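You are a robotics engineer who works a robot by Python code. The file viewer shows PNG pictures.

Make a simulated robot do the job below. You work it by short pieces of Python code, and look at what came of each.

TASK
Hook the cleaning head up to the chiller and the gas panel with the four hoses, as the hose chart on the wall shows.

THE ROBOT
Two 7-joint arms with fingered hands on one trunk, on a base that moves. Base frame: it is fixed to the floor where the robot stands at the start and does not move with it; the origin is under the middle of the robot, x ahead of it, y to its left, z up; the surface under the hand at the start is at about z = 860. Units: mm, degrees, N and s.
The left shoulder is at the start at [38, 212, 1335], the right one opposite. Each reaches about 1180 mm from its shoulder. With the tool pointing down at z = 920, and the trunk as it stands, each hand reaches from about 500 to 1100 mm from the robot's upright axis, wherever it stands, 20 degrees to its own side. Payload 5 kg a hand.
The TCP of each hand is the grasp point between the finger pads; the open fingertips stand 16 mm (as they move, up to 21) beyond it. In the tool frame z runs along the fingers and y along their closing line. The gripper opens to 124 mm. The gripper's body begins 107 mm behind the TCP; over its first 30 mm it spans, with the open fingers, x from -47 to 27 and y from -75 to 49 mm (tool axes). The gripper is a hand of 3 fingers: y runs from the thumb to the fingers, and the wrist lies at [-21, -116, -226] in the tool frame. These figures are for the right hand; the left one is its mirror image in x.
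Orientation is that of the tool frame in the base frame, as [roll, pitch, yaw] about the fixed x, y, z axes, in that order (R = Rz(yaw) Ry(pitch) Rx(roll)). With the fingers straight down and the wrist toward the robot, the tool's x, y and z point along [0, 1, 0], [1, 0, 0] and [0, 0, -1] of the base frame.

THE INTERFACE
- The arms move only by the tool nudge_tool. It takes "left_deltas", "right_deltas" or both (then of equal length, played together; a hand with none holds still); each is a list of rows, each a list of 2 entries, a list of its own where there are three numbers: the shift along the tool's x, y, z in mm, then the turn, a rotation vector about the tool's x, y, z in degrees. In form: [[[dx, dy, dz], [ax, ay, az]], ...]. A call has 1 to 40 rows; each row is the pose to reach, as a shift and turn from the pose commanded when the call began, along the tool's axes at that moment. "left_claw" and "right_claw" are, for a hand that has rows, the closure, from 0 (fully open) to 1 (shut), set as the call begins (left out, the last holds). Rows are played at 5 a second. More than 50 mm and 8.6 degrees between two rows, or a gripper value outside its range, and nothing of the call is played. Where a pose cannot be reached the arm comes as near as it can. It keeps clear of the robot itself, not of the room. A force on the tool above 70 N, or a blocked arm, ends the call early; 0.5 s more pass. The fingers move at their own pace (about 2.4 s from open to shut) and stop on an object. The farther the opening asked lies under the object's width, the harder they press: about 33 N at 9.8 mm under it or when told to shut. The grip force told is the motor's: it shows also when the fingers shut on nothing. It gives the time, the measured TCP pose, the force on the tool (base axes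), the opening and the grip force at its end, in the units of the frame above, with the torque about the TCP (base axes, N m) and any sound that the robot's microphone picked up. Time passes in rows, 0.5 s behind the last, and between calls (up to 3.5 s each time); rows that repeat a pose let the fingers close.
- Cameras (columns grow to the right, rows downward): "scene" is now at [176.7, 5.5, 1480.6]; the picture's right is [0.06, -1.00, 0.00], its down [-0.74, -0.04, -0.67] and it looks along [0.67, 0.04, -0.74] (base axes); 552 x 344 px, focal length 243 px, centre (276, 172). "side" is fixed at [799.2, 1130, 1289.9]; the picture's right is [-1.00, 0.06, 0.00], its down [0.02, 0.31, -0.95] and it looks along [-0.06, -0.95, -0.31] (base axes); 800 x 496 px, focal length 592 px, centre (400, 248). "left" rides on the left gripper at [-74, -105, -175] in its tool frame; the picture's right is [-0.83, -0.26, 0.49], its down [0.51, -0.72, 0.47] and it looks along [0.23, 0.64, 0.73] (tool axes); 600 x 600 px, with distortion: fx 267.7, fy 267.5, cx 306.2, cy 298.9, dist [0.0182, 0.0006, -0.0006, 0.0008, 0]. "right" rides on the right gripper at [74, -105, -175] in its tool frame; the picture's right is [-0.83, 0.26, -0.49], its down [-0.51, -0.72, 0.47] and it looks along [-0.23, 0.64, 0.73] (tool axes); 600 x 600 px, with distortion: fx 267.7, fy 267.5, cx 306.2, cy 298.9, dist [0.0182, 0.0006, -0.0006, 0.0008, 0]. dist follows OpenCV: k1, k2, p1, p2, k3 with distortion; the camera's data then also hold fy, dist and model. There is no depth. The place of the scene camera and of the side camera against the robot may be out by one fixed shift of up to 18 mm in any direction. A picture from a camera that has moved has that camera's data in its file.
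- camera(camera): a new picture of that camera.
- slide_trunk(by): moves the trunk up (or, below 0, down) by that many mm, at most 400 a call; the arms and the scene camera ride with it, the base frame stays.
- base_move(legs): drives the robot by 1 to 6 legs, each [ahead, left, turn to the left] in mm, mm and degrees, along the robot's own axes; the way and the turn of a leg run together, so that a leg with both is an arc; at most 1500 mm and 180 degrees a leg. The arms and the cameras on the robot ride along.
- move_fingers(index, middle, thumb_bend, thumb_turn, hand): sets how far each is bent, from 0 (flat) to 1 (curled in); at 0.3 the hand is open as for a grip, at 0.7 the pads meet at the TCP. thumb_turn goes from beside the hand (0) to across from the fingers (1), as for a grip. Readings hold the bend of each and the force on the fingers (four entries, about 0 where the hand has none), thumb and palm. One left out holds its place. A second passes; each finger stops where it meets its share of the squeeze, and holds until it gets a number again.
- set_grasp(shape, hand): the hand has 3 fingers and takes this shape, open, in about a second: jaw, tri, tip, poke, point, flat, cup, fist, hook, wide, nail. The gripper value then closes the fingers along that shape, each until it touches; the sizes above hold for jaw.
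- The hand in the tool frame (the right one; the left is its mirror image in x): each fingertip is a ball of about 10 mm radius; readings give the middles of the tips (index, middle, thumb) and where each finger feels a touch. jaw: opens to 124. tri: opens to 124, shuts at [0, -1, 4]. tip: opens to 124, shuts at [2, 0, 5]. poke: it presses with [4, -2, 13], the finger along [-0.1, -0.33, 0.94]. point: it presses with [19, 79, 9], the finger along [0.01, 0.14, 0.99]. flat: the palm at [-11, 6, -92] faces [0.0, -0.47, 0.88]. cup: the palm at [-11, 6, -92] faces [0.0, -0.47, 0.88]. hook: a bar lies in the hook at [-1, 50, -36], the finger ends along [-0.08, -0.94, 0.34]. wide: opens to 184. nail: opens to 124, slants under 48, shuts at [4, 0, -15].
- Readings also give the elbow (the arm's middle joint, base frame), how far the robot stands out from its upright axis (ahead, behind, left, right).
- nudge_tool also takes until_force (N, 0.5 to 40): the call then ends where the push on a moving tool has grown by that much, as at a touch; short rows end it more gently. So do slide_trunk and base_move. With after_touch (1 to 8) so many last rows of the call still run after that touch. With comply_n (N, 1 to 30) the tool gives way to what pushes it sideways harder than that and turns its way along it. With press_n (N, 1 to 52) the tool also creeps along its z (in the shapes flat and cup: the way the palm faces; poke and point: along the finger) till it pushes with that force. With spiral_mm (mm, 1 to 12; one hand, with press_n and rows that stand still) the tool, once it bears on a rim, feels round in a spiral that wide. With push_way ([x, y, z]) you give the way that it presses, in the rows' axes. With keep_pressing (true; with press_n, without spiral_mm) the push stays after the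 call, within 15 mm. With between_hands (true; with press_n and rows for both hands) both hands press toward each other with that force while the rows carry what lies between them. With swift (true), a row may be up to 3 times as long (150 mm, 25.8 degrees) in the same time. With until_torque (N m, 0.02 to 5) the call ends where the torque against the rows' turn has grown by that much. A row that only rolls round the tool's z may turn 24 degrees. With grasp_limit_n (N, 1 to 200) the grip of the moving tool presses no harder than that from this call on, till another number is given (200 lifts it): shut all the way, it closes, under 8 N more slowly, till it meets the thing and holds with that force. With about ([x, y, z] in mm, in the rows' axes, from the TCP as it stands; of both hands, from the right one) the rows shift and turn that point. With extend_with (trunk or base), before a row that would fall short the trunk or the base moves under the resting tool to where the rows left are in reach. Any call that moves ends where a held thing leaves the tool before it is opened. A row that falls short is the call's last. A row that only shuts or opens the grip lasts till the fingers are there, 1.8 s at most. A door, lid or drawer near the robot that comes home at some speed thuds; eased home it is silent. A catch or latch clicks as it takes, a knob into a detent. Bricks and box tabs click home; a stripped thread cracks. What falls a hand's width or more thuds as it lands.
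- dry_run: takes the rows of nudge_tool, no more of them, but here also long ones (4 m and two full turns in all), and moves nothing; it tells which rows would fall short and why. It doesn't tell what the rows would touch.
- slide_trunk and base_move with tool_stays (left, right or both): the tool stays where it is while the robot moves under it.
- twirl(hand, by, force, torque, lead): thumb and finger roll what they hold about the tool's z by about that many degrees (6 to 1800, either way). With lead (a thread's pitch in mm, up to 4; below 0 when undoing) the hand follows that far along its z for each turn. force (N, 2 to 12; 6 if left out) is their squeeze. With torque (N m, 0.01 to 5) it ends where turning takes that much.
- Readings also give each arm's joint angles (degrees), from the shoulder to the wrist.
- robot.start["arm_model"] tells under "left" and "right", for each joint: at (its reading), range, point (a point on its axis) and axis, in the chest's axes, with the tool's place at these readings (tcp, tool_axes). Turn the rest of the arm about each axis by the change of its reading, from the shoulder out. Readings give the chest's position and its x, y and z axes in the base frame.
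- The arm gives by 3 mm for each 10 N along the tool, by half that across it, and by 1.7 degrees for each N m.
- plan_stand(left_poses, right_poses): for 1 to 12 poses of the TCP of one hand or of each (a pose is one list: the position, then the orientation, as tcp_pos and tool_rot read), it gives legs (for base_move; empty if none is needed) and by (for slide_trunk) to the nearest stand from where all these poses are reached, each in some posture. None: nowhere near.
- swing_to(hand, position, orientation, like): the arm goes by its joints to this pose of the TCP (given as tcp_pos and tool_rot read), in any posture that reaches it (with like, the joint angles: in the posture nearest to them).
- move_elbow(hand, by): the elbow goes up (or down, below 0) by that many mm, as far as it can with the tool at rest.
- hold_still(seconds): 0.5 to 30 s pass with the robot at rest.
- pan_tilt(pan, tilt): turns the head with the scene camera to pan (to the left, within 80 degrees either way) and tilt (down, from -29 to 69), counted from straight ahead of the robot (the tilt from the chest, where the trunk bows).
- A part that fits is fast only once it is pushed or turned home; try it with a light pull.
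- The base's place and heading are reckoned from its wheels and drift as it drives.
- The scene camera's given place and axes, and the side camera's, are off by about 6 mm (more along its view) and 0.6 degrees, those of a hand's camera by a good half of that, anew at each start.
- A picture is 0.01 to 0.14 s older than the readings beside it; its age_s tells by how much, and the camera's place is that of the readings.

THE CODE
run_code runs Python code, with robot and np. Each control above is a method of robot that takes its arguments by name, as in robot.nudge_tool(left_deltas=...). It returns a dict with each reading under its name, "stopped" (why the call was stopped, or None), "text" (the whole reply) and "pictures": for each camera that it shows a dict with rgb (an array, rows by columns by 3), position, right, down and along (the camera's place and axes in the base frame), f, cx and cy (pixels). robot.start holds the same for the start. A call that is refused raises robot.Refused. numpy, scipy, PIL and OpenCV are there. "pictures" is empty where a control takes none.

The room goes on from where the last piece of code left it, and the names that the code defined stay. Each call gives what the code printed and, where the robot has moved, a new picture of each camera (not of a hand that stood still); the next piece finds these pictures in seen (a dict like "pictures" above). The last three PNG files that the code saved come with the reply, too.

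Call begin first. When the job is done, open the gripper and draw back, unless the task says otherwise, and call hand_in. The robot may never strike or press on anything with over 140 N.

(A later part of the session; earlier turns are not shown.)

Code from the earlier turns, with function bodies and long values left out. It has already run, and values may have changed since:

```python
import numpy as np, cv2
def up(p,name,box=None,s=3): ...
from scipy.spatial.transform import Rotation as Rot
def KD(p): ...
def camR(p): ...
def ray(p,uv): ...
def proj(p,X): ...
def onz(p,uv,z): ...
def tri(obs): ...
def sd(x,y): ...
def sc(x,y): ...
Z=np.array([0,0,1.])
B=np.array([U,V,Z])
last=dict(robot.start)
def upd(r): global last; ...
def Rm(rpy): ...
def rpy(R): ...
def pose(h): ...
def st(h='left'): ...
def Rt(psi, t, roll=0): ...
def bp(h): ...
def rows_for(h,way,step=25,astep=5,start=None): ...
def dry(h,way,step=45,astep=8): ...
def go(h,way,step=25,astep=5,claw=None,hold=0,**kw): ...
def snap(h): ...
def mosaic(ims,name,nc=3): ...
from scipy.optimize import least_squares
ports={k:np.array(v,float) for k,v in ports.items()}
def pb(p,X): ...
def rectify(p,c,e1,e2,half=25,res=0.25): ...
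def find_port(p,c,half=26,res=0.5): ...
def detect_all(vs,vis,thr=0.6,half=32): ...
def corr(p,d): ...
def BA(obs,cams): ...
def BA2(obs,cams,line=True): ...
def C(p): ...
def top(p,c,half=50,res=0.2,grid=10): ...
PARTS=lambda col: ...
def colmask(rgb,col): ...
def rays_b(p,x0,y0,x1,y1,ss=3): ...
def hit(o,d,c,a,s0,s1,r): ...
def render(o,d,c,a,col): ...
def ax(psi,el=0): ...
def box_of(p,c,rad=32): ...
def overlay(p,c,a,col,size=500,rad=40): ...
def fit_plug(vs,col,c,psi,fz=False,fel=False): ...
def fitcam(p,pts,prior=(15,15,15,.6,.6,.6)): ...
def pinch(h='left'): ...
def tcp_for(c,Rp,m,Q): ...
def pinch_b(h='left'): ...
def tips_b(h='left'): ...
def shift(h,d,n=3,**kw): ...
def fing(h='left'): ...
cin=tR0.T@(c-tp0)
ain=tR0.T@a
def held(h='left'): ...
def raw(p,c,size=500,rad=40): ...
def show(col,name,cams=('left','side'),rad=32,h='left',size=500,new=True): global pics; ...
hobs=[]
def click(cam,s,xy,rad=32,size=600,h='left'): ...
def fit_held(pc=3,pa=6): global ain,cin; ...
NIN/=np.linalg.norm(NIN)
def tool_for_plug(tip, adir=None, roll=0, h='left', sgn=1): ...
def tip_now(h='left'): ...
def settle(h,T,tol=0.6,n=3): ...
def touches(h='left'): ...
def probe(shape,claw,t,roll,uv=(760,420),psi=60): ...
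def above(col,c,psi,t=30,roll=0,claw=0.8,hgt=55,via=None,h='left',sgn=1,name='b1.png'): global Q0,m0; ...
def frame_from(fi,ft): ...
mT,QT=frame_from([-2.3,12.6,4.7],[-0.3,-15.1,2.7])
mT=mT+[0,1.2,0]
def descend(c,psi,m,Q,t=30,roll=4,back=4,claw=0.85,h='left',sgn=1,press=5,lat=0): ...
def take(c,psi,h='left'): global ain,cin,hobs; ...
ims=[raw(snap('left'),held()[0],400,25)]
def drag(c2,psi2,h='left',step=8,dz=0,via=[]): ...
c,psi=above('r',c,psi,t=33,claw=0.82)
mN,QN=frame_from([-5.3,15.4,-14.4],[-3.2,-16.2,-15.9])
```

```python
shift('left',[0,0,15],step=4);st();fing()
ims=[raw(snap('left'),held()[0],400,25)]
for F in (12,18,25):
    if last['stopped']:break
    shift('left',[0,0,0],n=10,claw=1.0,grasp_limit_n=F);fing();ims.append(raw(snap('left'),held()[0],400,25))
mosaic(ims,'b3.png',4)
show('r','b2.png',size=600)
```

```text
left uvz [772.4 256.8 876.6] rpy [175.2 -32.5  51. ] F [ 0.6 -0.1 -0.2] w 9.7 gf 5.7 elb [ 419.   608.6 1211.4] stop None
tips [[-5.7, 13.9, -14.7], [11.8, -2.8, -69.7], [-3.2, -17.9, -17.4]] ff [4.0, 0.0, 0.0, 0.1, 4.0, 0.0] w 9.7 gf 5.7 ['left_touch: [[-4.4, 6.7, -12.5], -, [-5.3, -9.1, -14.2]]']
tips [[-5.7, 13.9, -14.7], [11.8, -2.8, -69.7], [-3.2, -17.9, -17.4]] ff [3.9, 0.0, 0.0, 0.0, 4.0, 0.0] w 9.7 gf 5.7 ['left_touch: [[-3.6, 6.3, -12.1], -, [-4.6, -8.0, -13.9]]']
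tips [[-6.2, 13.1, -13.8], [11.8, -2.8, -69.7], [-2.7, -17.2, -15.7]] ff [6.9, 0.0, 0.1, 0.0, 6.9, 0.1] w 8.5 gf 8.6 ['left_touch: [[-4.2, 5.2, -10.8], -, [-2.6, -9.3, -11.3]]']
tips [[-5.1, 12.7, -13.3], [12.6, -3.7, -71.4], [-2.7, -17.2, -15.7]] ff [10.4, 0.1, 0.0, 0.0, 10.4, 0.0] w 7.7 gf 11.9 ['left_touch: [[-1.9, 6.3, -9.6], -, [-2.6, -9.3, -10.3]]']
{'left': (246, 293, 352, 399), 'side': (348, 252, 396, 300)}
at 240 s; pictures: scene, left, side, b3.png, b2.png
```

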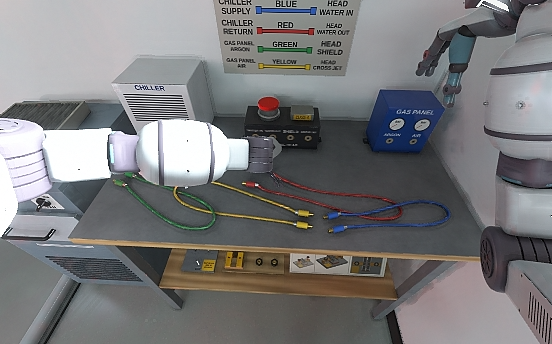

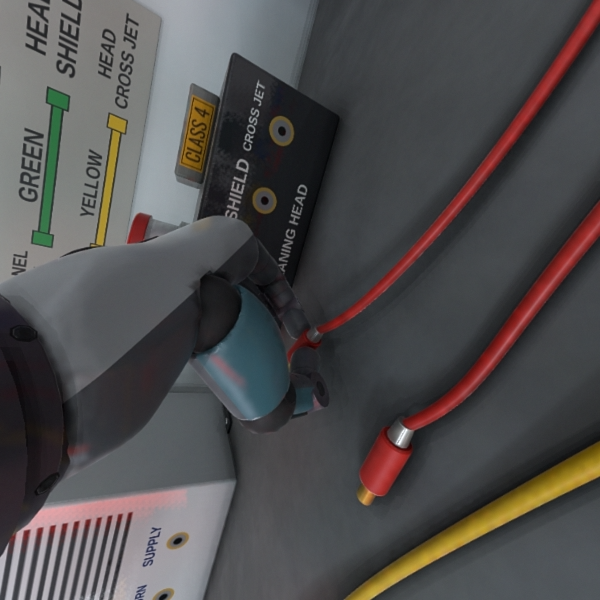

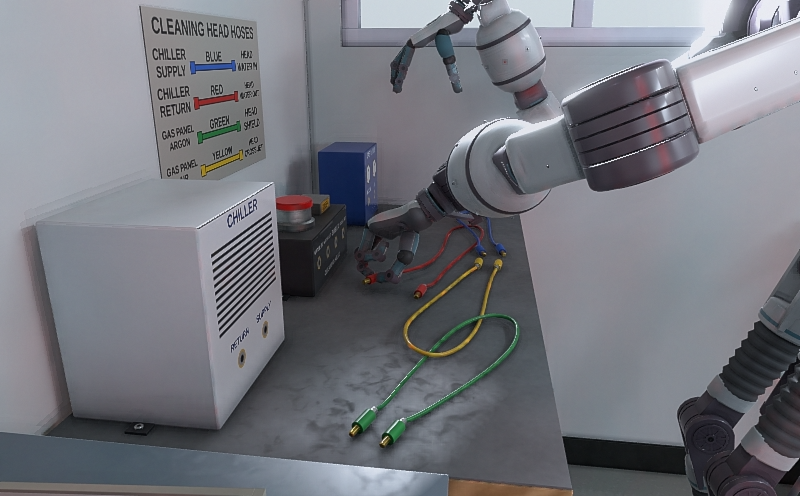

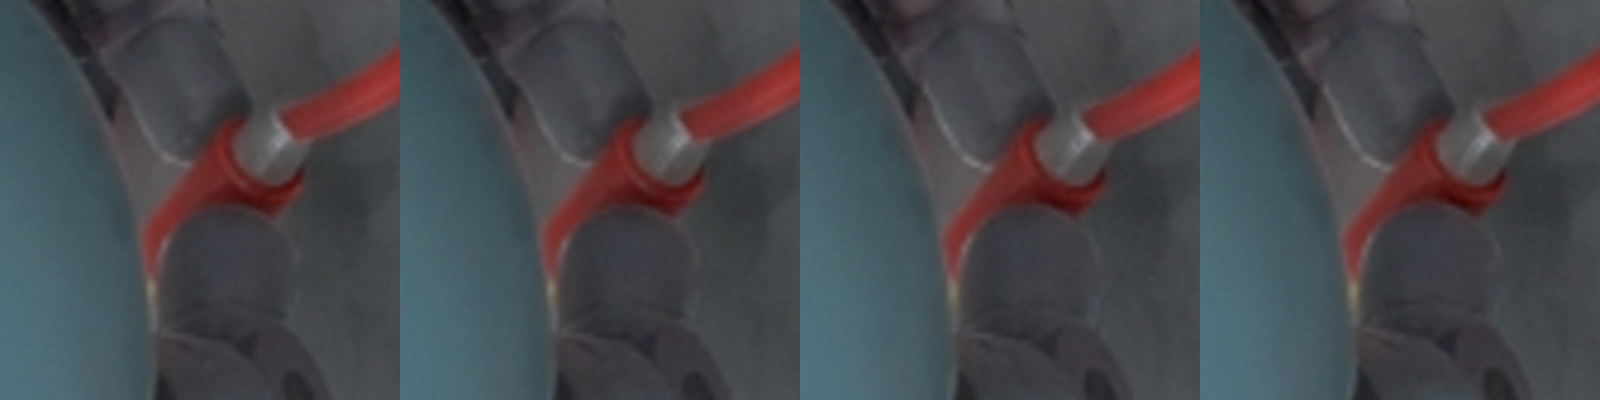

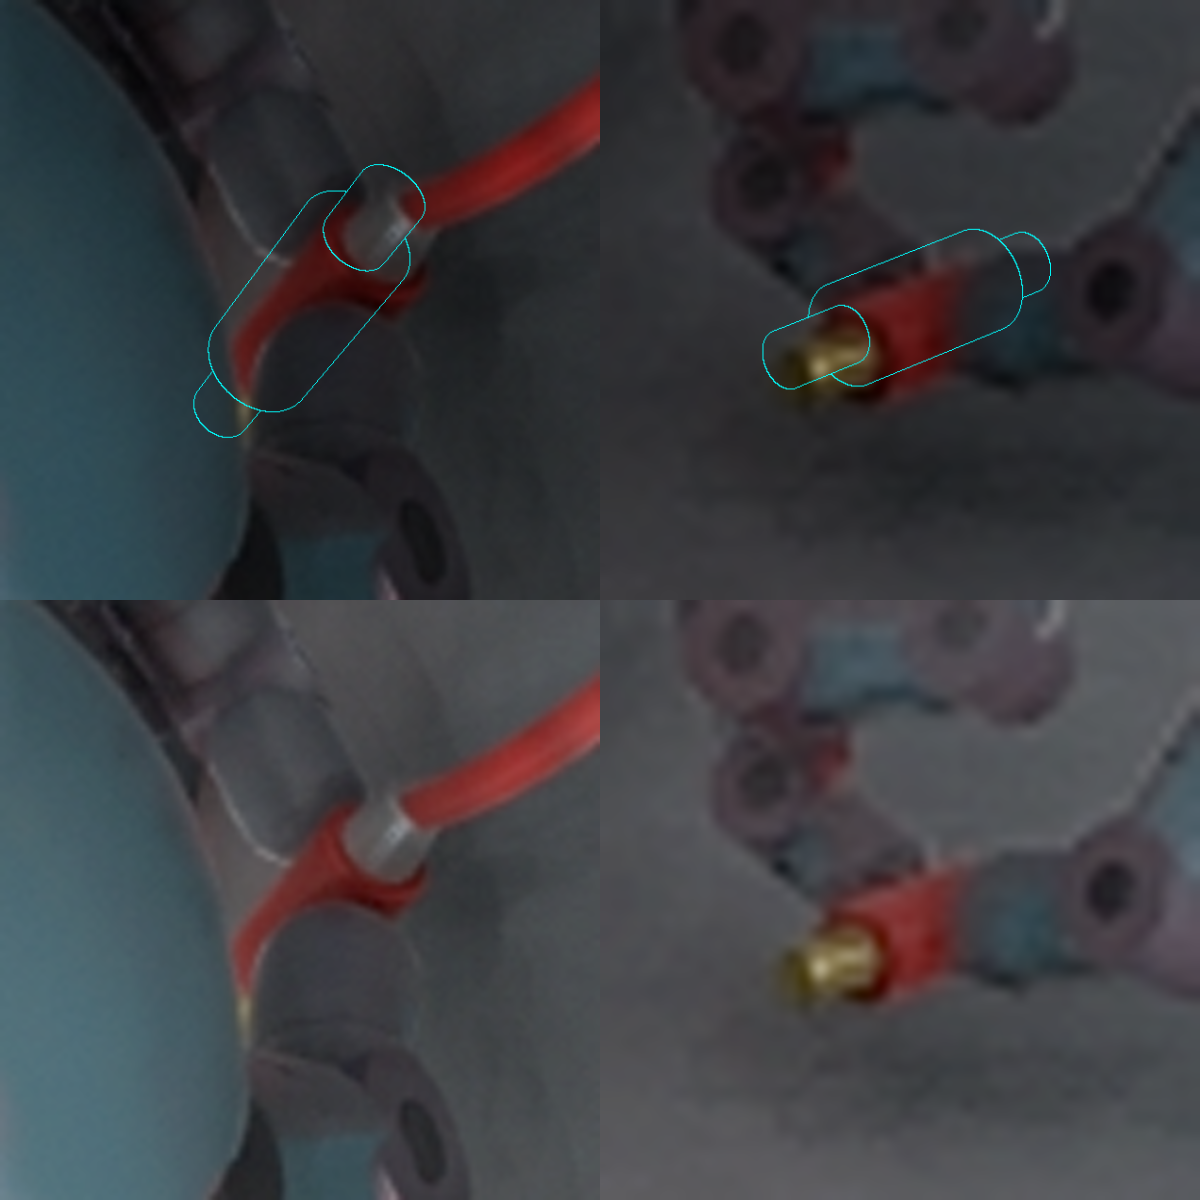

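```python
def fit_held(pc=3,pa=6):
    global cin,ain
    c0,a0=cin.copy(),ain.copy()
    e1=np.cross(a0,[0,1,0.]);e1/=np.linalg.norm(e1);e2=np.cross(a0,e1)
    def un(x):
        a_=a0+np.radians(x[3])*e1+np.radians(x[4])*e2;return c0+x[:3],a_/np.linalg.norm(a_)
    def f(x):
        c_,a_=un(x);return np.concatenate([(pb(p,tp+tR@(c_+s*a_))-uv)/0.4 for p,(tp,tR),s,uv in hobs]+[x[:3]/pc,x[3:]/pa])
    s=least_squares(f,np.zeros(5));cin,ain=un(s.x);print('change',s.x,'res',(f(s.x)[:-5]*.4),'cin',cin,'ain',ain.round(3).tolist())
click('side',28.5,(797,375));click('side',15,(858,357));click('left',-25,(405,216));click('left',-15,(373,253))
fit_held();show('r','b3.png',size=500,new=False)
T=tool_for_plug(ports['wout']-30*NIN)
p_,R_=bp('left')
go('left',[(p_+[0,-10,40],None),T],step=10,astep=3,hold=2);fing()
if not last['stopped']: settle('left',T);st();fing()
print(tip_now()[0]-ports['wout'])
show('r','b2.png',('left','side'),size=600)
```

```text
change [-2.2 -2.4  0.7  3.9 -4.1] res [-0.3  0.4  0.2 -0.5  0.2 -0.4 -0.2  0.4] cin [-2.6 -1.7 -8.3] ain [0.802, 0.097, 0.59]
{'left': (249, 293, 357, 401), 'side': (350, 253, 398, 301)}
tips [[-6.3, 12.4, -13.8], [12.6, -3.7, -71.4], [-2.7, -17.2, -15.7]] ff [10.0, 0.0, 0.0, 0.0, 10.0, 0.1] w 7.6 gf 11.5 ['left_touch: [[-3.4, 6.1, -8.6], -, [-1.4, -9.1, -8.6]]']
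err [ 0.4 -0.6  1.5] 0.34
left uvz [816.3 207.6 910.3] rpy [-180.   -36.7   -5.3] F [-0.3 -0.2  0. ] w 6.8 gf 11.6 elb [ 446.9  592.1 1346.9] stop None
tips [[-6.3, 12.4, -13.8], [12.6, -3.7, -71.4], [-2.7, -16.1, -16.8]] ff [8.2, 0.0, 0.0, 0.1, 7.7, 0.0] w 6.8 gf 11.6 ['left_touch: [[-4.9, 6.7, -9.6], -, [-3.1, -8.4, -11.0]]']
[-29.6  -0.9   1.6]
{'left': (247, 292, 355, 400), 'side': (333, 228, 379, 274)}
at 248 s; pictures: scene, left, side, b3.png, b2.png
```

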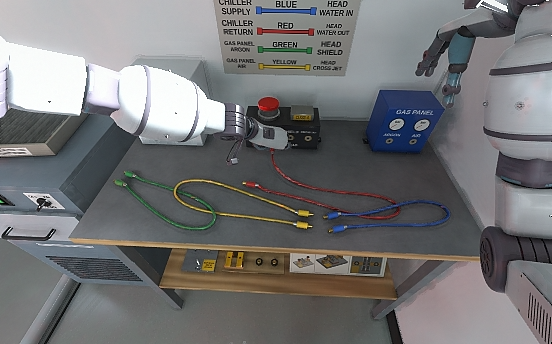

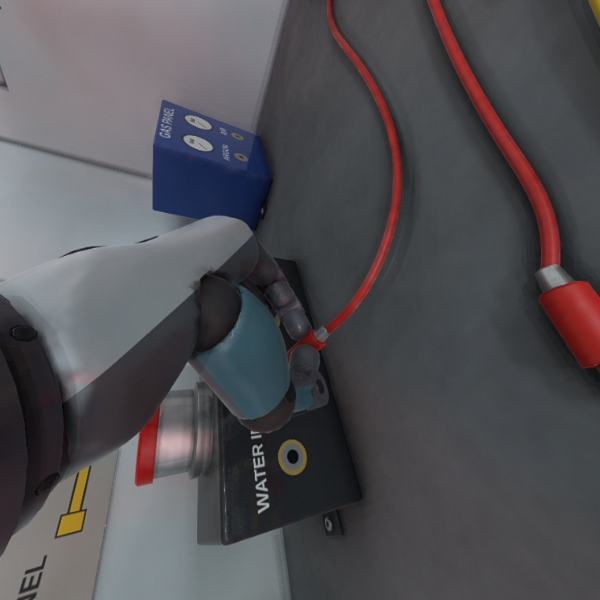

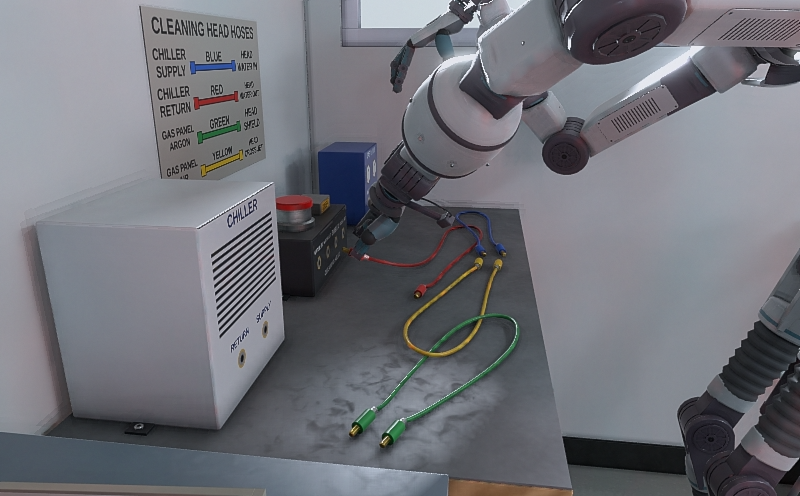

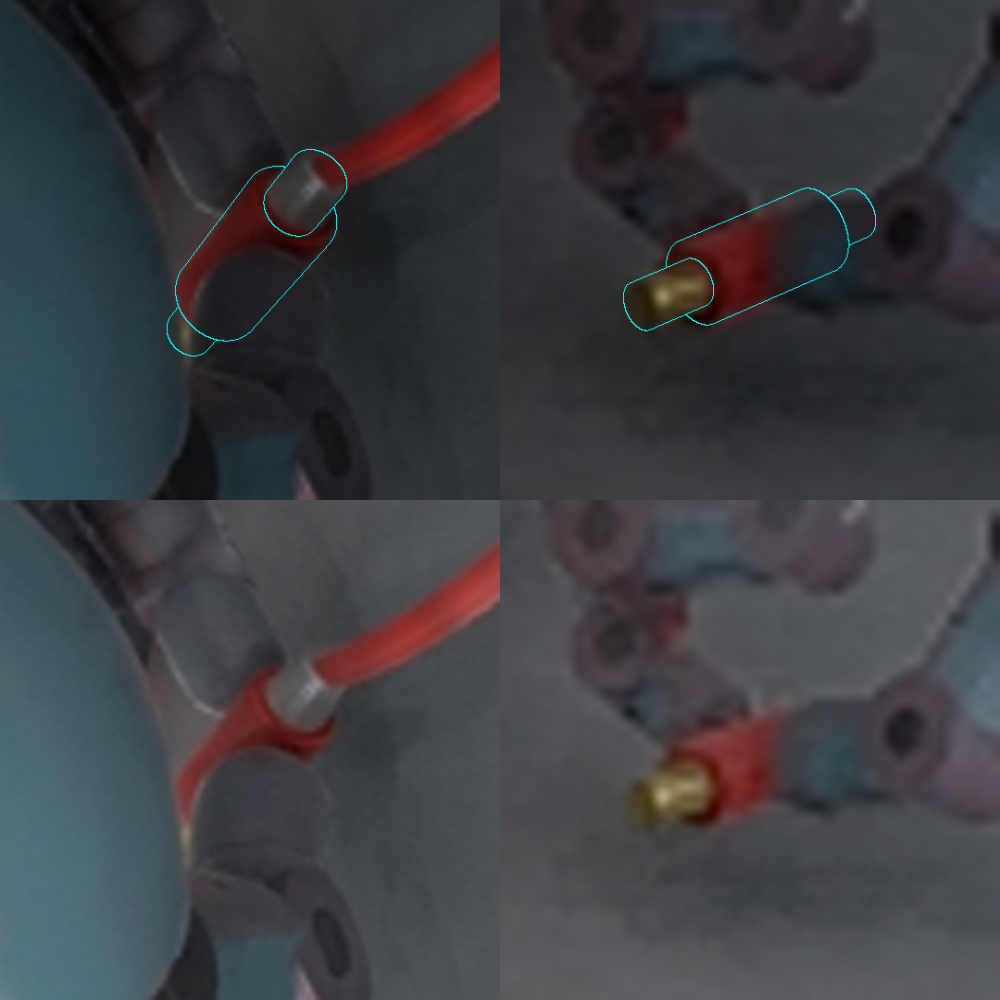

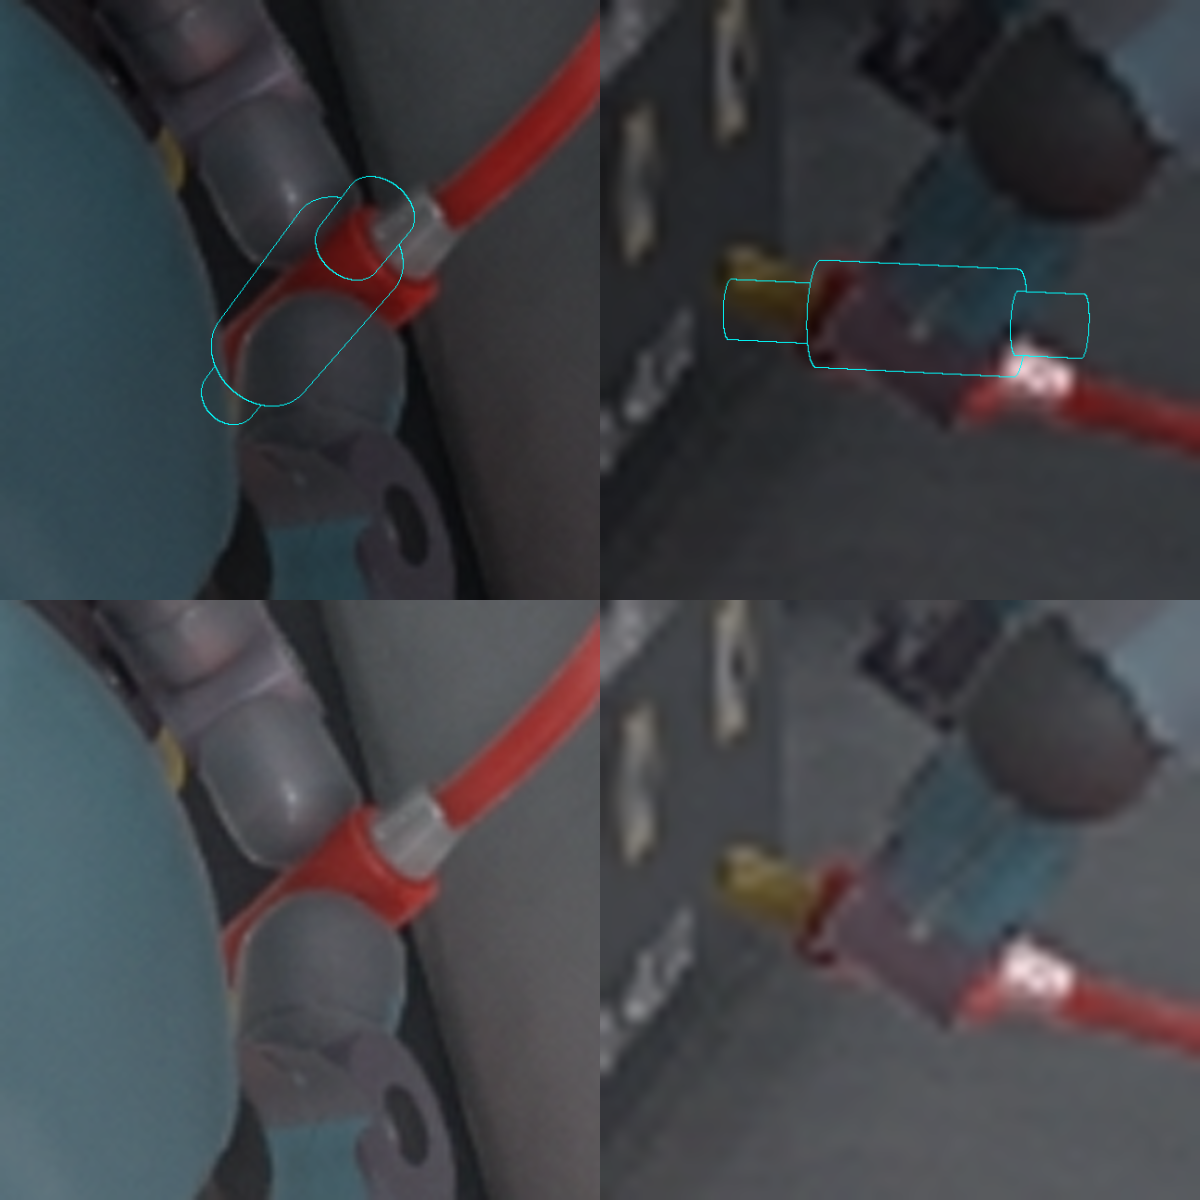

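```python
hobs=[]
click('side',28.5,(727,269));click('side',-25,(1066,385));click('left',-25,(440,217));click('left',-15,(395,256))
fit_held(3,20);print('world axis',held()[1].round(3).tolist())
shift('left',[0,0,0],n=8,claw=1.0,grasp_limit_n=40);fing()
ims=[overlay(snap('side'),*held(),'r',400,32),overlay(snap('left'),*held(),'r',400,32)]
T=tool_for_plug(ports['wout']-30*NIN);print(rpy(T[1]))
go('left',[T],step=6,astep=3,hold=1);fing()
for i in range(3):
    ims+=[overlay(snap('side'),*held(),'r',400,32),overlay(snap('left'),*held(),'r',400,32)]
    upd(robot.hold_still(seconds=3));fing()
mosaic(ims[::2]+ims[1::2],'b3.png',4)
```

```text
change [ -0.8  -0.8   2.7 -19.1   2.7] res [ 0.2  0.3  0.3  0.5  0.4 -0.  -0.8  0. ] cin [-3.4 -2.5 -5.6] ain [0.95, 0.048, 0.308]
world axis [0.946, 0.05, 0.321]
tips [[-6.3, 12.4, -13.8], [12.6, -3.7, -71.4], [-3.2, -14.8, -16.7]] ff [12.6, 0.0, 0.0, 0.0, 12.0, 0.1] w 6.1 gf 14.6 ['left_touch: [[-3.3, 6.6, -7.7], -, [-1.8, -7.9, -10.1]]']
[180.  -18.    3.1]
STOPPED stopped in row 7 (left hand): the held thing left the tool; the commanded pose is now the measured one
tips [[-6.4, 6.2, -14.4], [12.2, -5.5, -57.6], [-3.4, -10.0, -15.9]] ff [0.0, 0.0, 0.0, 0.0, 0.0, 0.1] w 0.2 gf 11.0 []
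tips [[-7.7, 4.5, -15.0], [12.8, -3.4, -68.4], [-1.7, -8.4, -17.1]] ff [0.1, 0.1, 0.0, 0.0, 0.0, 0.0] w 0.2 gf 33.5 []
tips [[-7.7, 4.5, -15.0], [12.8, -3.4, -68.4], [-1.7, -8.4, -17.1]] ff [0.0, 0.0, 0.0, 0.1, 0.1, 0.0] w 0.2 gf 32.5 []
tips [[-7.7, 4.5, -15.0], [12.8, -3.4, -68.4], [-1.7, -8.4, -17.1]] ff [0.1, 0.0, 0.0, 0.0, 0.1, 0.0] w 0.2 gf 32.8 []
at 262 s; pictures: scene, left, side, b3.png
```

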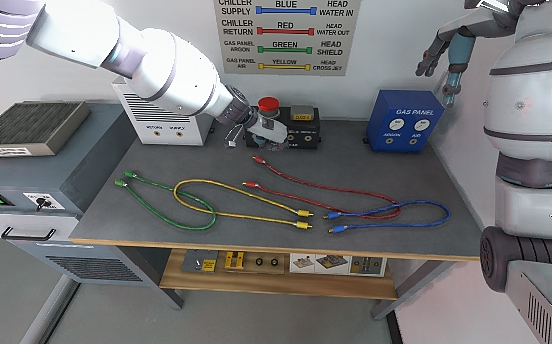

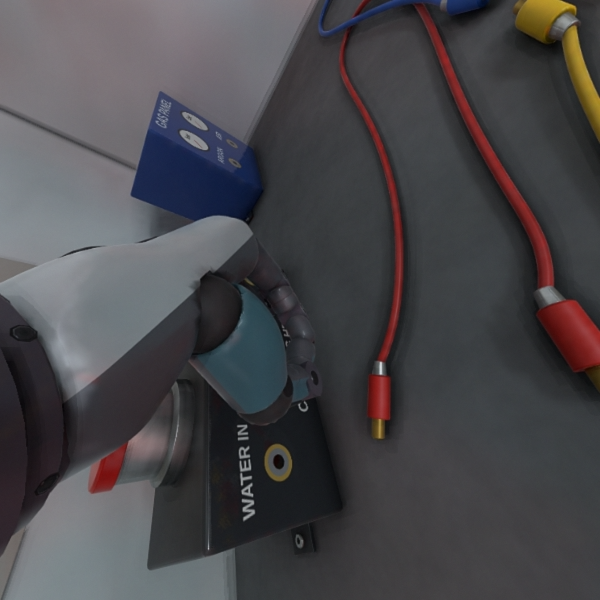

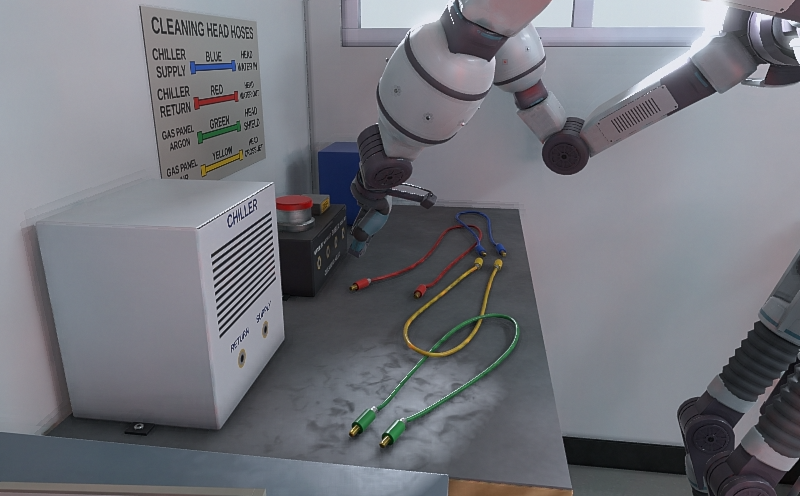

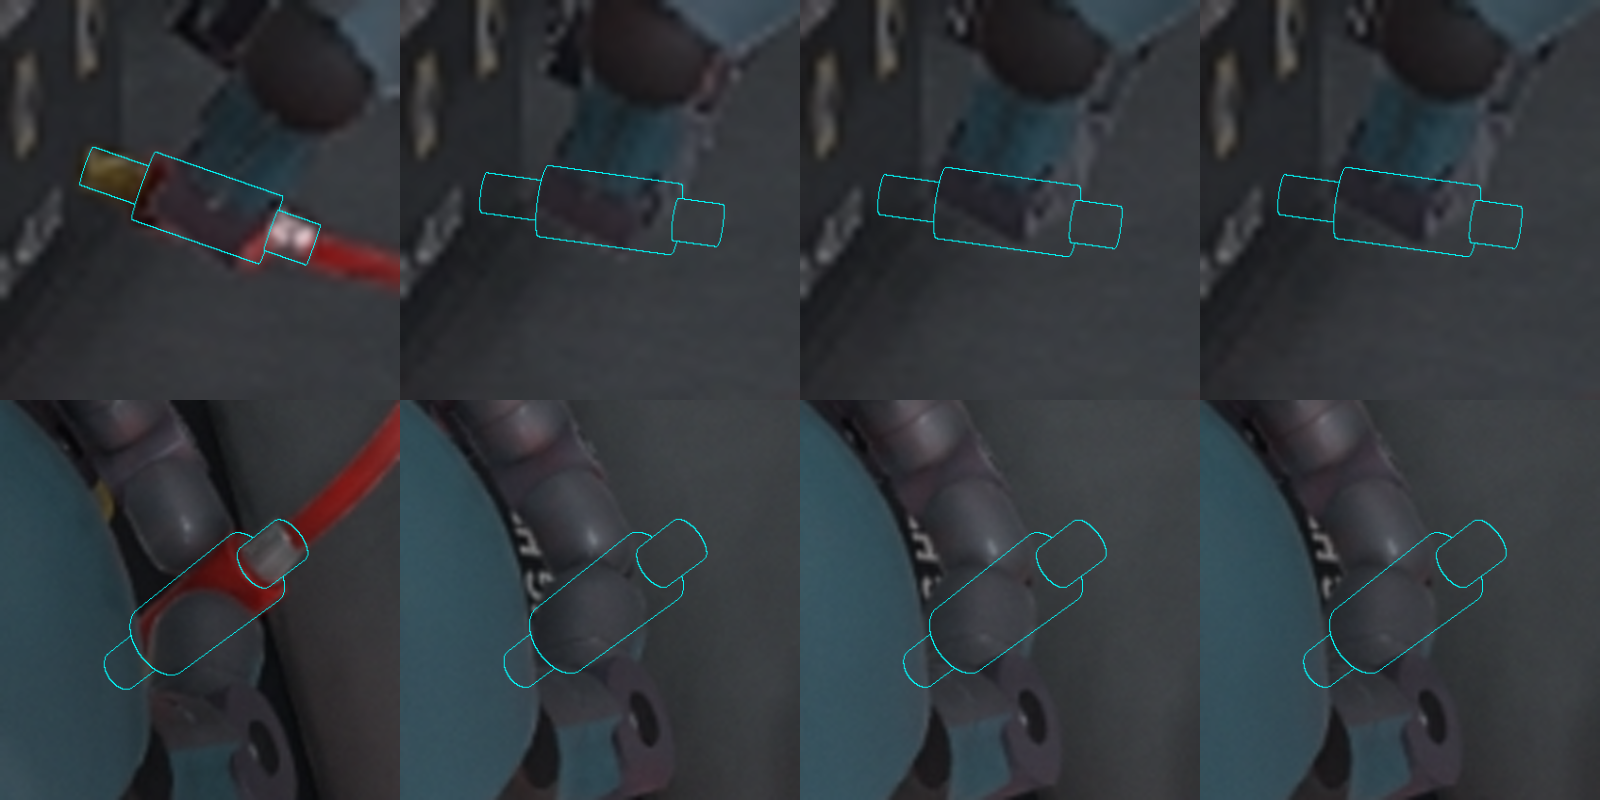

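```python
go('left',[(bp('left')[0]+[-50,20,30],None)],claw=0.82,hold=4)
c,psi,_,rms=fit_plug([seen['left']|{'name':'left'}],'r',(800,262,868),62);print(c,psi,rms)
c,psi=above('r',c,psi,t=22,claw=0.82)
descend(c,psi,mN,QN,t=22,roll=0,back=5,press=2,claw=0.82)
shift('left',[0,0,0],n=7,claw=1.0,grasp_limit_n=11);st();fing();print(tips_b()[[0,2]])
take(c,psi)
show('r','b2.png',size=600)
```

```text
[793.3 254.1 868. ] 60.320832254171776 0.1314247667568703
left hand would fall short: row 8, 9, 10 (row 8: joint 5, 7 at its end (1 is at the shoulder); short by 4.0 mm and 6.0 degrees; another posture of the arm reaches the last pose; with extend_with the robot looks for a place from which the rows are in reach)
Traceback (most recent call last):
  File "code34", line 4, in <module>
    c,psi=above('r',c,psi,t=22,claw=0.82)
    ^^^^^
TypeError: cannot unpack non-iterable NoneType object
at 265 s; pictures: scene, left, side
```

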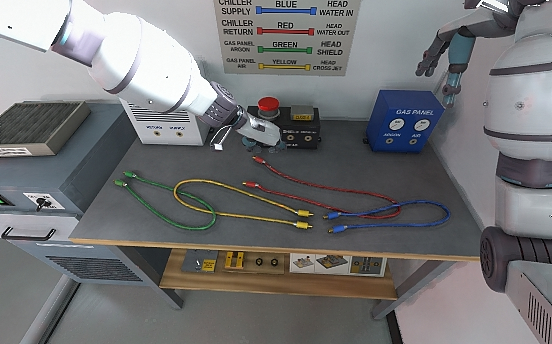

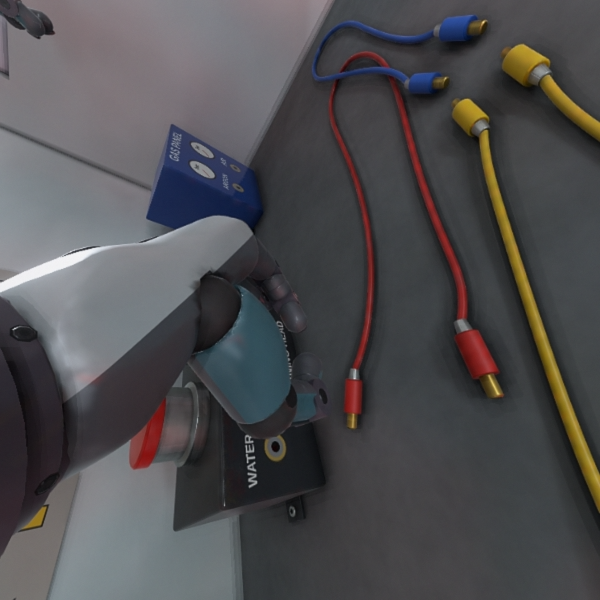

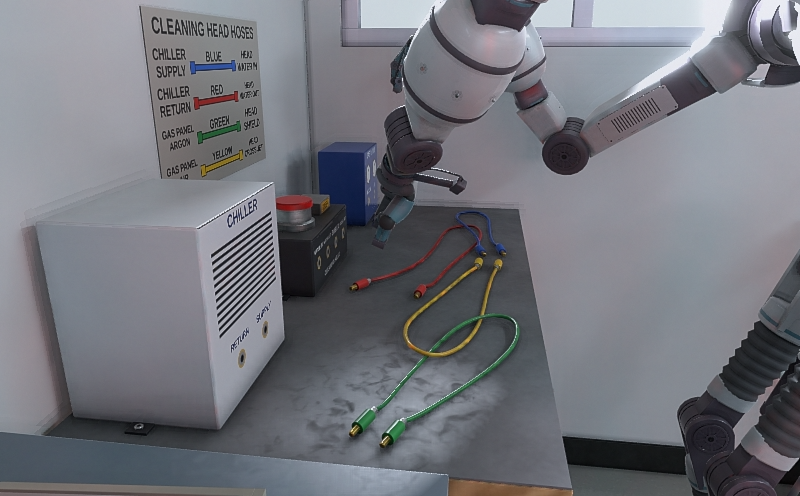

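```python
print(last['left_joint angles']);st()
upd(robot.move_elbow(hand='left',by=-180));print(last['left_joint angles']);st()
```

```text
[126.5, 26.1, -147.1, 93.9, 11.2, 6.3, 58.3]
left uvz [765.1 228.9 939.9] rpy [-179.8  -24.    -7.3] F [0.  0.5 0.6] w 20.6 gf 0.0 elb [ 451.9  550.7 1462.2] stop None
[99.7, 42.3, -102.7, 94.1, -90.7, 30.7, 135.6]
left uvz [765.5 228.9 940.4] rpy [-179.8  -24.    -7.3] F [-0.2 -0.   0. ] w 20.6 gf 0.0 elb [ 406.6  656.7 1287.1] stop None
at 268 s; pictures: scene, side
```

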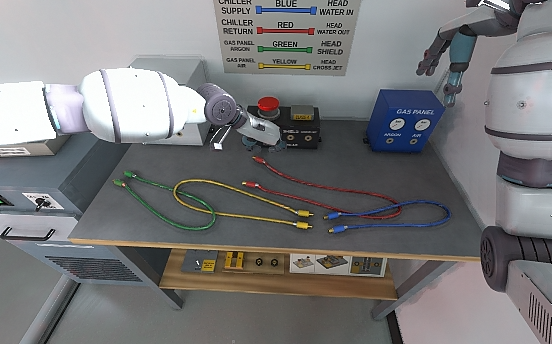

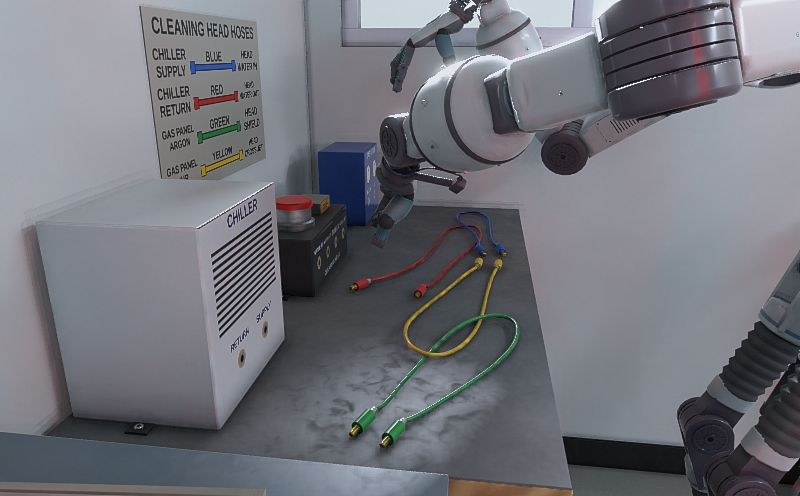

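```python
go('left',[((700,230,1120),None)],step=30,hold=1);print(last['left_joint angles'])
def swing(h,p_,R_,like=None):
    kw={} if like is None else {'like':list(like)}
    r=upd(robot.swing_to(hand=h,position=(B.T@np.array(p_,float)).tolist(),orientation=rpy(B.T@R_).tolist(),**kw));st(h);print(last[h+'_joint angles'])
swing('left',(700,250,1110),Rt(30,22),[95,42,-90,100,60,-60,0])
```

```text
[112.1, 49.6, -98.3, 109.4, -89.5, 42.4, 146.4]
left uvz [ 699.6  248.4 1109.7] rpy [179.9 -21.9  18.9] F [ 0.1 -0.2 -0.4] w 20.6 gf 0.2 elb [ 365.1  698.4 1281.5] stop None
[95.6, 49.3, -77.9, 114.8, 61.8, -60.8, 2.4]
at 275 s; pictures: scene, left, side
```

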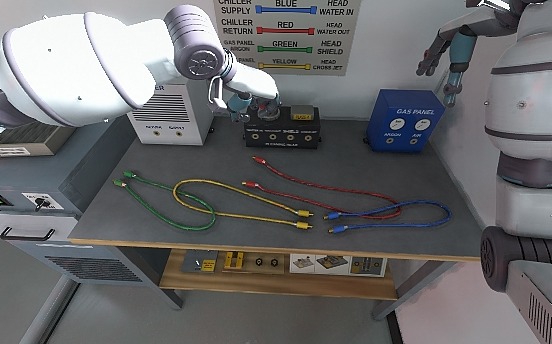

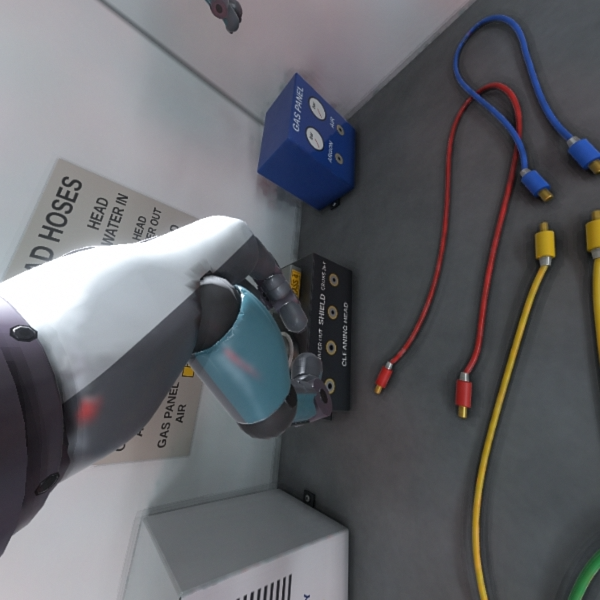

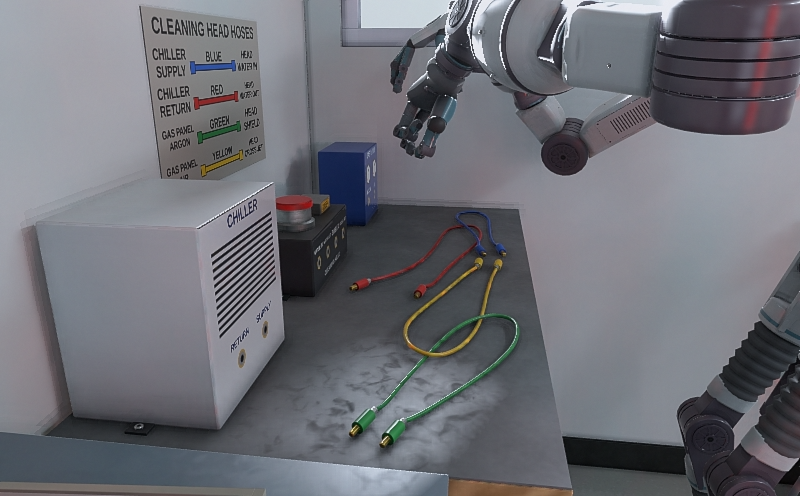

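```python
def st(h='left'):
    p,R=pose(h)
    print(h,'uvz',B@p,'F',B@np.array(last[h+'_contact_force']),'w',last[h+'_width'],'gf',last[h+'_gripper_force'],'elb',(B@np.array(last[h+'_elbow'])).round(),'j',np.round(last[h+'_joint angles']).astype(int).tolist(),'t',last['clock'])
c,psi=above('r',c,psi,t=22,claw=0.82)
descend(c,psi,mN,QN,t=22,roll=0,back=5,press=2,claw=0.82)
shift('left',[0,0,0],n=7,claw=1.0,grasp_limit_n=11);st();fing();print(tips_b()[[0,2]])
take(c,psi)
show('r','b2.png',size=600)
```

```text
left uvz [798.2 263.  909. ] F [-0.1 -0.5 -0.8] w 20.6 gf 0.1 elb [ 394.  624. 1166.] j [80, 38, -81, 97, 28, -62, 36] t 277.4
plug [792.7 252.5 868. ] 61.5 0.186
err [1.1 1.2 0.5] 0.35
err [-1.4  0.4  1. ] 0.36
left uvz [794.  256.2 859.3] F [-0.5  0.5  0.6] w 22.4 gf 0.1 elb [ 393.  609. 1139.] j [77, 35, -81, 93, 23, -61, 39] t 286.1
tips [[-5.4, 20.8, -13.9], [13.9, -4.0, -56.3], [-3.6, -20.6, -17.2]] ff [0.1, 0.0, 0.0, 0.0, 0.6, 0.1] w 22.4 gf 0.1 ['left_touch: [-, -, [-9.2, -15.3, -5.9]]']
[[807.5 238.2 871.4]
 [770.4 256.9 872.6]]
left uvz [793.9 256.1 859.7] F [-0.3 -0.2  1.1] w 9.7 gf 5.3 elb [ 393.  609. 1139.] j [77, 35, -81, 94, 23, -62, 39] t 288.0
tips [[-6.1, 14.0, -13.7], [12.8, -3.9, -69.2], [-3.0, -16.9, -16.9]] ff [5.5, 0.0, 0.1, 0.0, 4.3, 0.1] w 9.7 gf 5.3 ['left_touch: [[-5.6, 6.3, -11.6], -, [-4.1, -8.7, -14.5]]']
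[[801.1 240.5 870.9]
 [773.9 255.7 873.2]]
cin [-0.3  1.1 -9. ] [0.925, 0.04, 0.377]
{'left': (245, 291, 351, 397), 'side': (336, 259, 384, 307)}
at 288 s; pictures: scene, left, side, b1.png, b2.png
```

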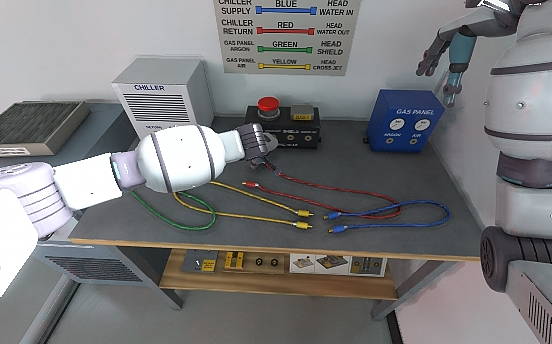

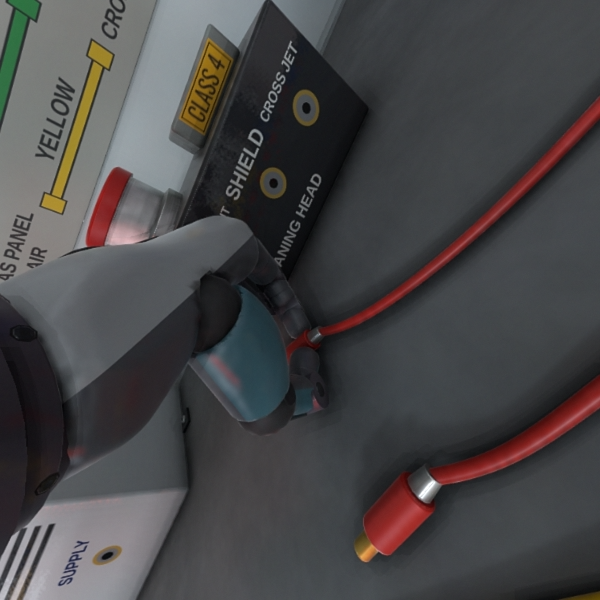

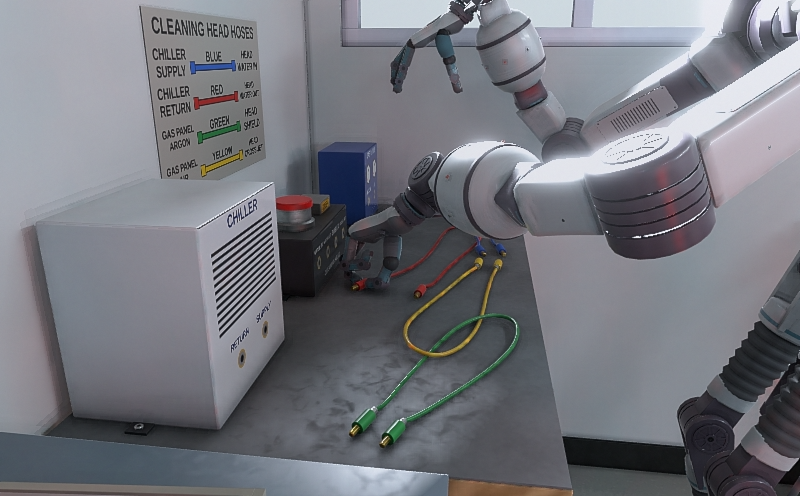

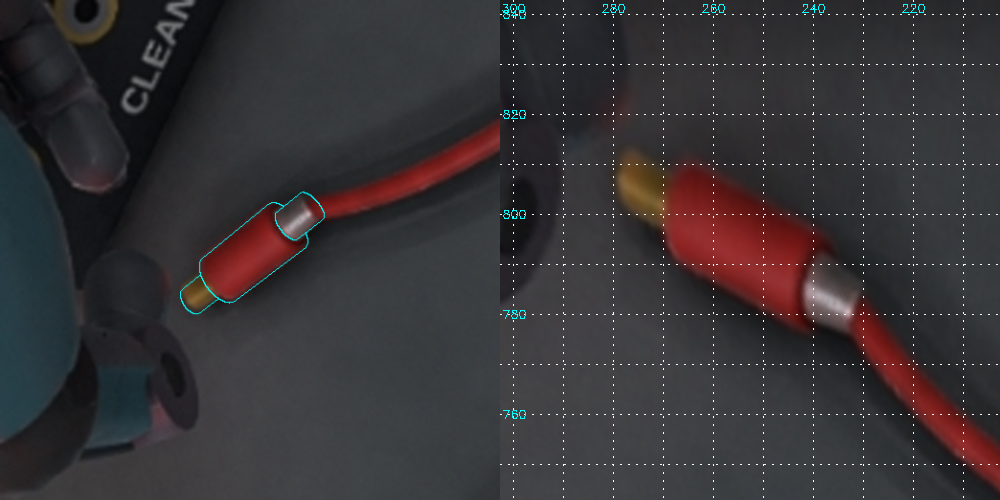

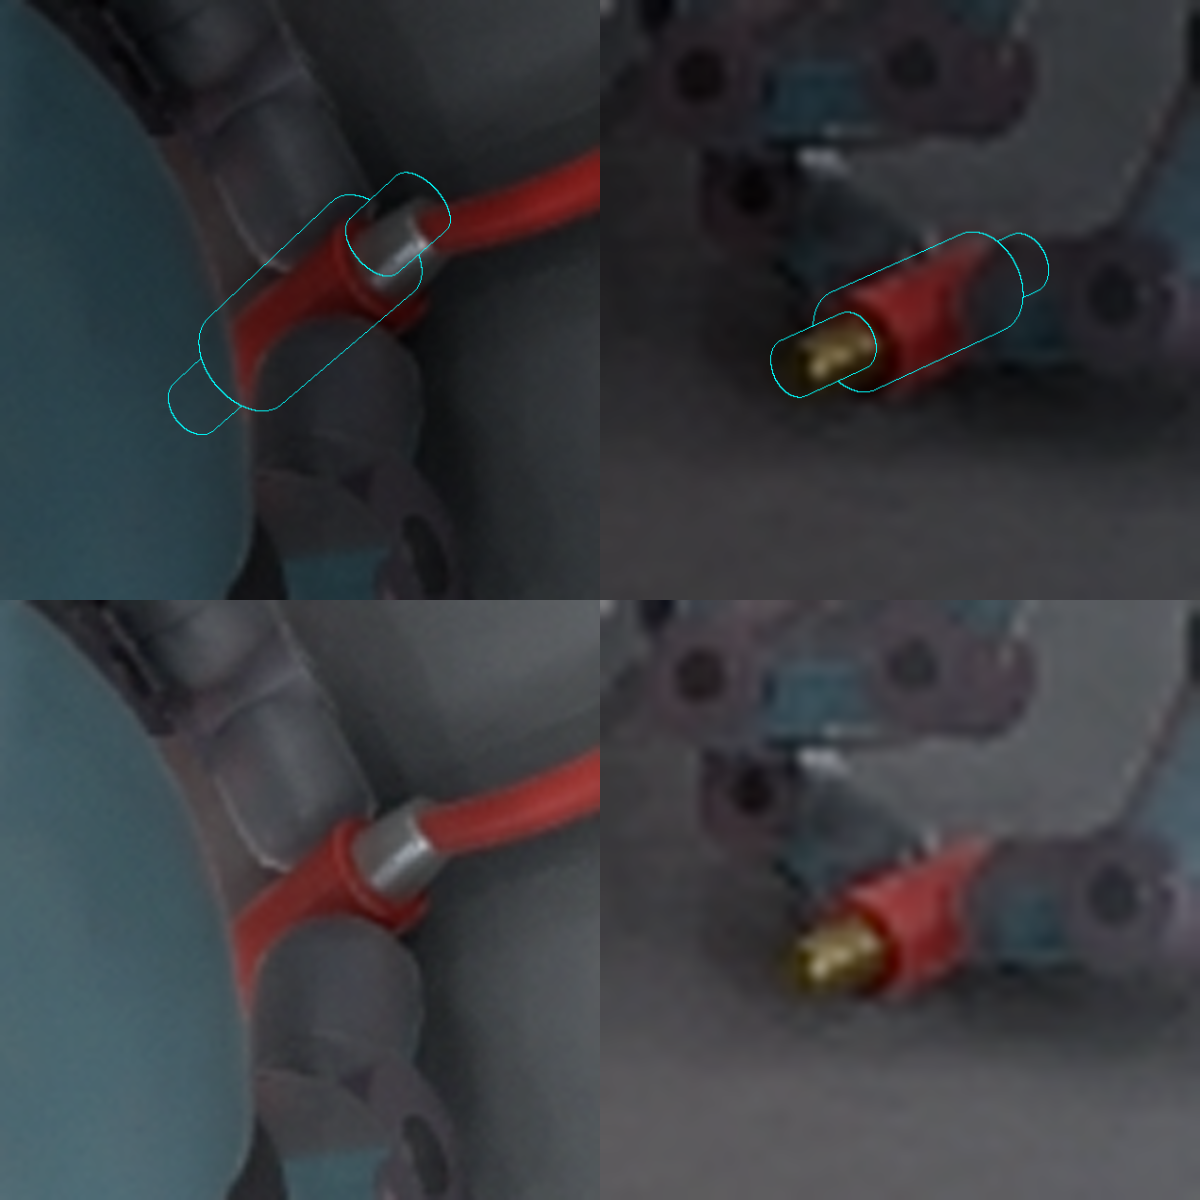

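```python
click('side',28.5,(803,365));click('side',15,(862,352));click('left',-25,(423,222));click('left',-15,(382,260));fit_held()
shift('left',[0,0,0],n=10,press_n=7,way=[0,0,-1]);st();fing();print(tips_b()[[0,2]],held()[0])
shift('left',[0,0,0],n=8,press_n=1.5,way=[0,0,-1]);st();fing();print(tips_b()[[0,2]],held()[0])
drag((815,209.6),0.4,via=[((760,222),25)],step=10)
print(tips_b()[[0,2]],held())
hobs=[];show('r','b2.png',size=600)
```

```text
change [-0.3 -2.3 -0.1  1.3 -2.3] res [-0.2  0.6  0.1 -0.6  0.6 -0.2 -0.6  0.2] cin [-0.6 -1.3 -9.2] ain [0.914, 0.081, 0.397]
left uvz [794.3 256.1 859.2] F [0.1 0.9 5.3] w 9.8 gf 11.1 elb [ 390.  607. 1137.] j [76, 35, -81, 93, 23, -61, 39] t 290.4
tips [[-5.6, 12.8, -15.5], [12.0, -3.0, -70.7], [-3.0, -16.9, -16.9]] ff [13.1, 0.0, 0.1, 0.0, 10.2, 0.1] w 9.8 gf 11.1 ['left_touch: [[-4.9, 6.4, -9.5], -, [-4.0, -9.7, -13.9]]']
[[800.2 240.9 872.3]
 [774.3 255.8 872.6]] [790.9 253.3 867.4]
left uvz [794.  256.4 859.6] F [-1.2 -0.7  2. ] w 10.2 gf 4.8 elb [ 390.  607. 1137.] j [77, 35, -81, 94, 23, -62, 39] t 292.7
tips [[-5.8, 13.7, -15.3], [12.1, -2.2, -69.7], [-3.0, -17.7, -17.3]] ff [4.7, 0.0, 0.1, 0.0, 4.2, 0.0] w 10.2 gf 4.8 ['left_touch: [[-4.9, 6.4, -12.6], -, [-4.5, -9.4, -15.5]]']
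[[800.7 240.7 872.5]
 [773.2 256.3 873.4]] [790.6 253.6 867.8]
left uvz [821.1 209.5 859.2] F [-0.6  0.9  1.4] w 9.1 gf 4.6 elb [ 423.  605. 1214.] j [90, 35, -97, 78, 101, -29, -60] t 296.6
tips [[-6.3, 13.6, -14.2], [11.8, -3.3, -71.4], [-3.5, -16.2, -17.3]] ff [6.3, 0.0, 0.1, 0.0, 5.9, 0.0] w 9.1 gf 4.6 ['left_touch: [[-6.1, 6.3, -13.1], -, [-2.9, -8.6, -13.8]]']
[[811.3 195.5 870.8]
 [809.8 225.5 872.9]] (array([817. , 210.8, 867.4]), array([ 1.,  0., -0.]))
{'left': (245, 296, 351, 402), 'side': (330, 252, 376, 298)}
at 297 s; pictures: scene, left, side, b2.png
```

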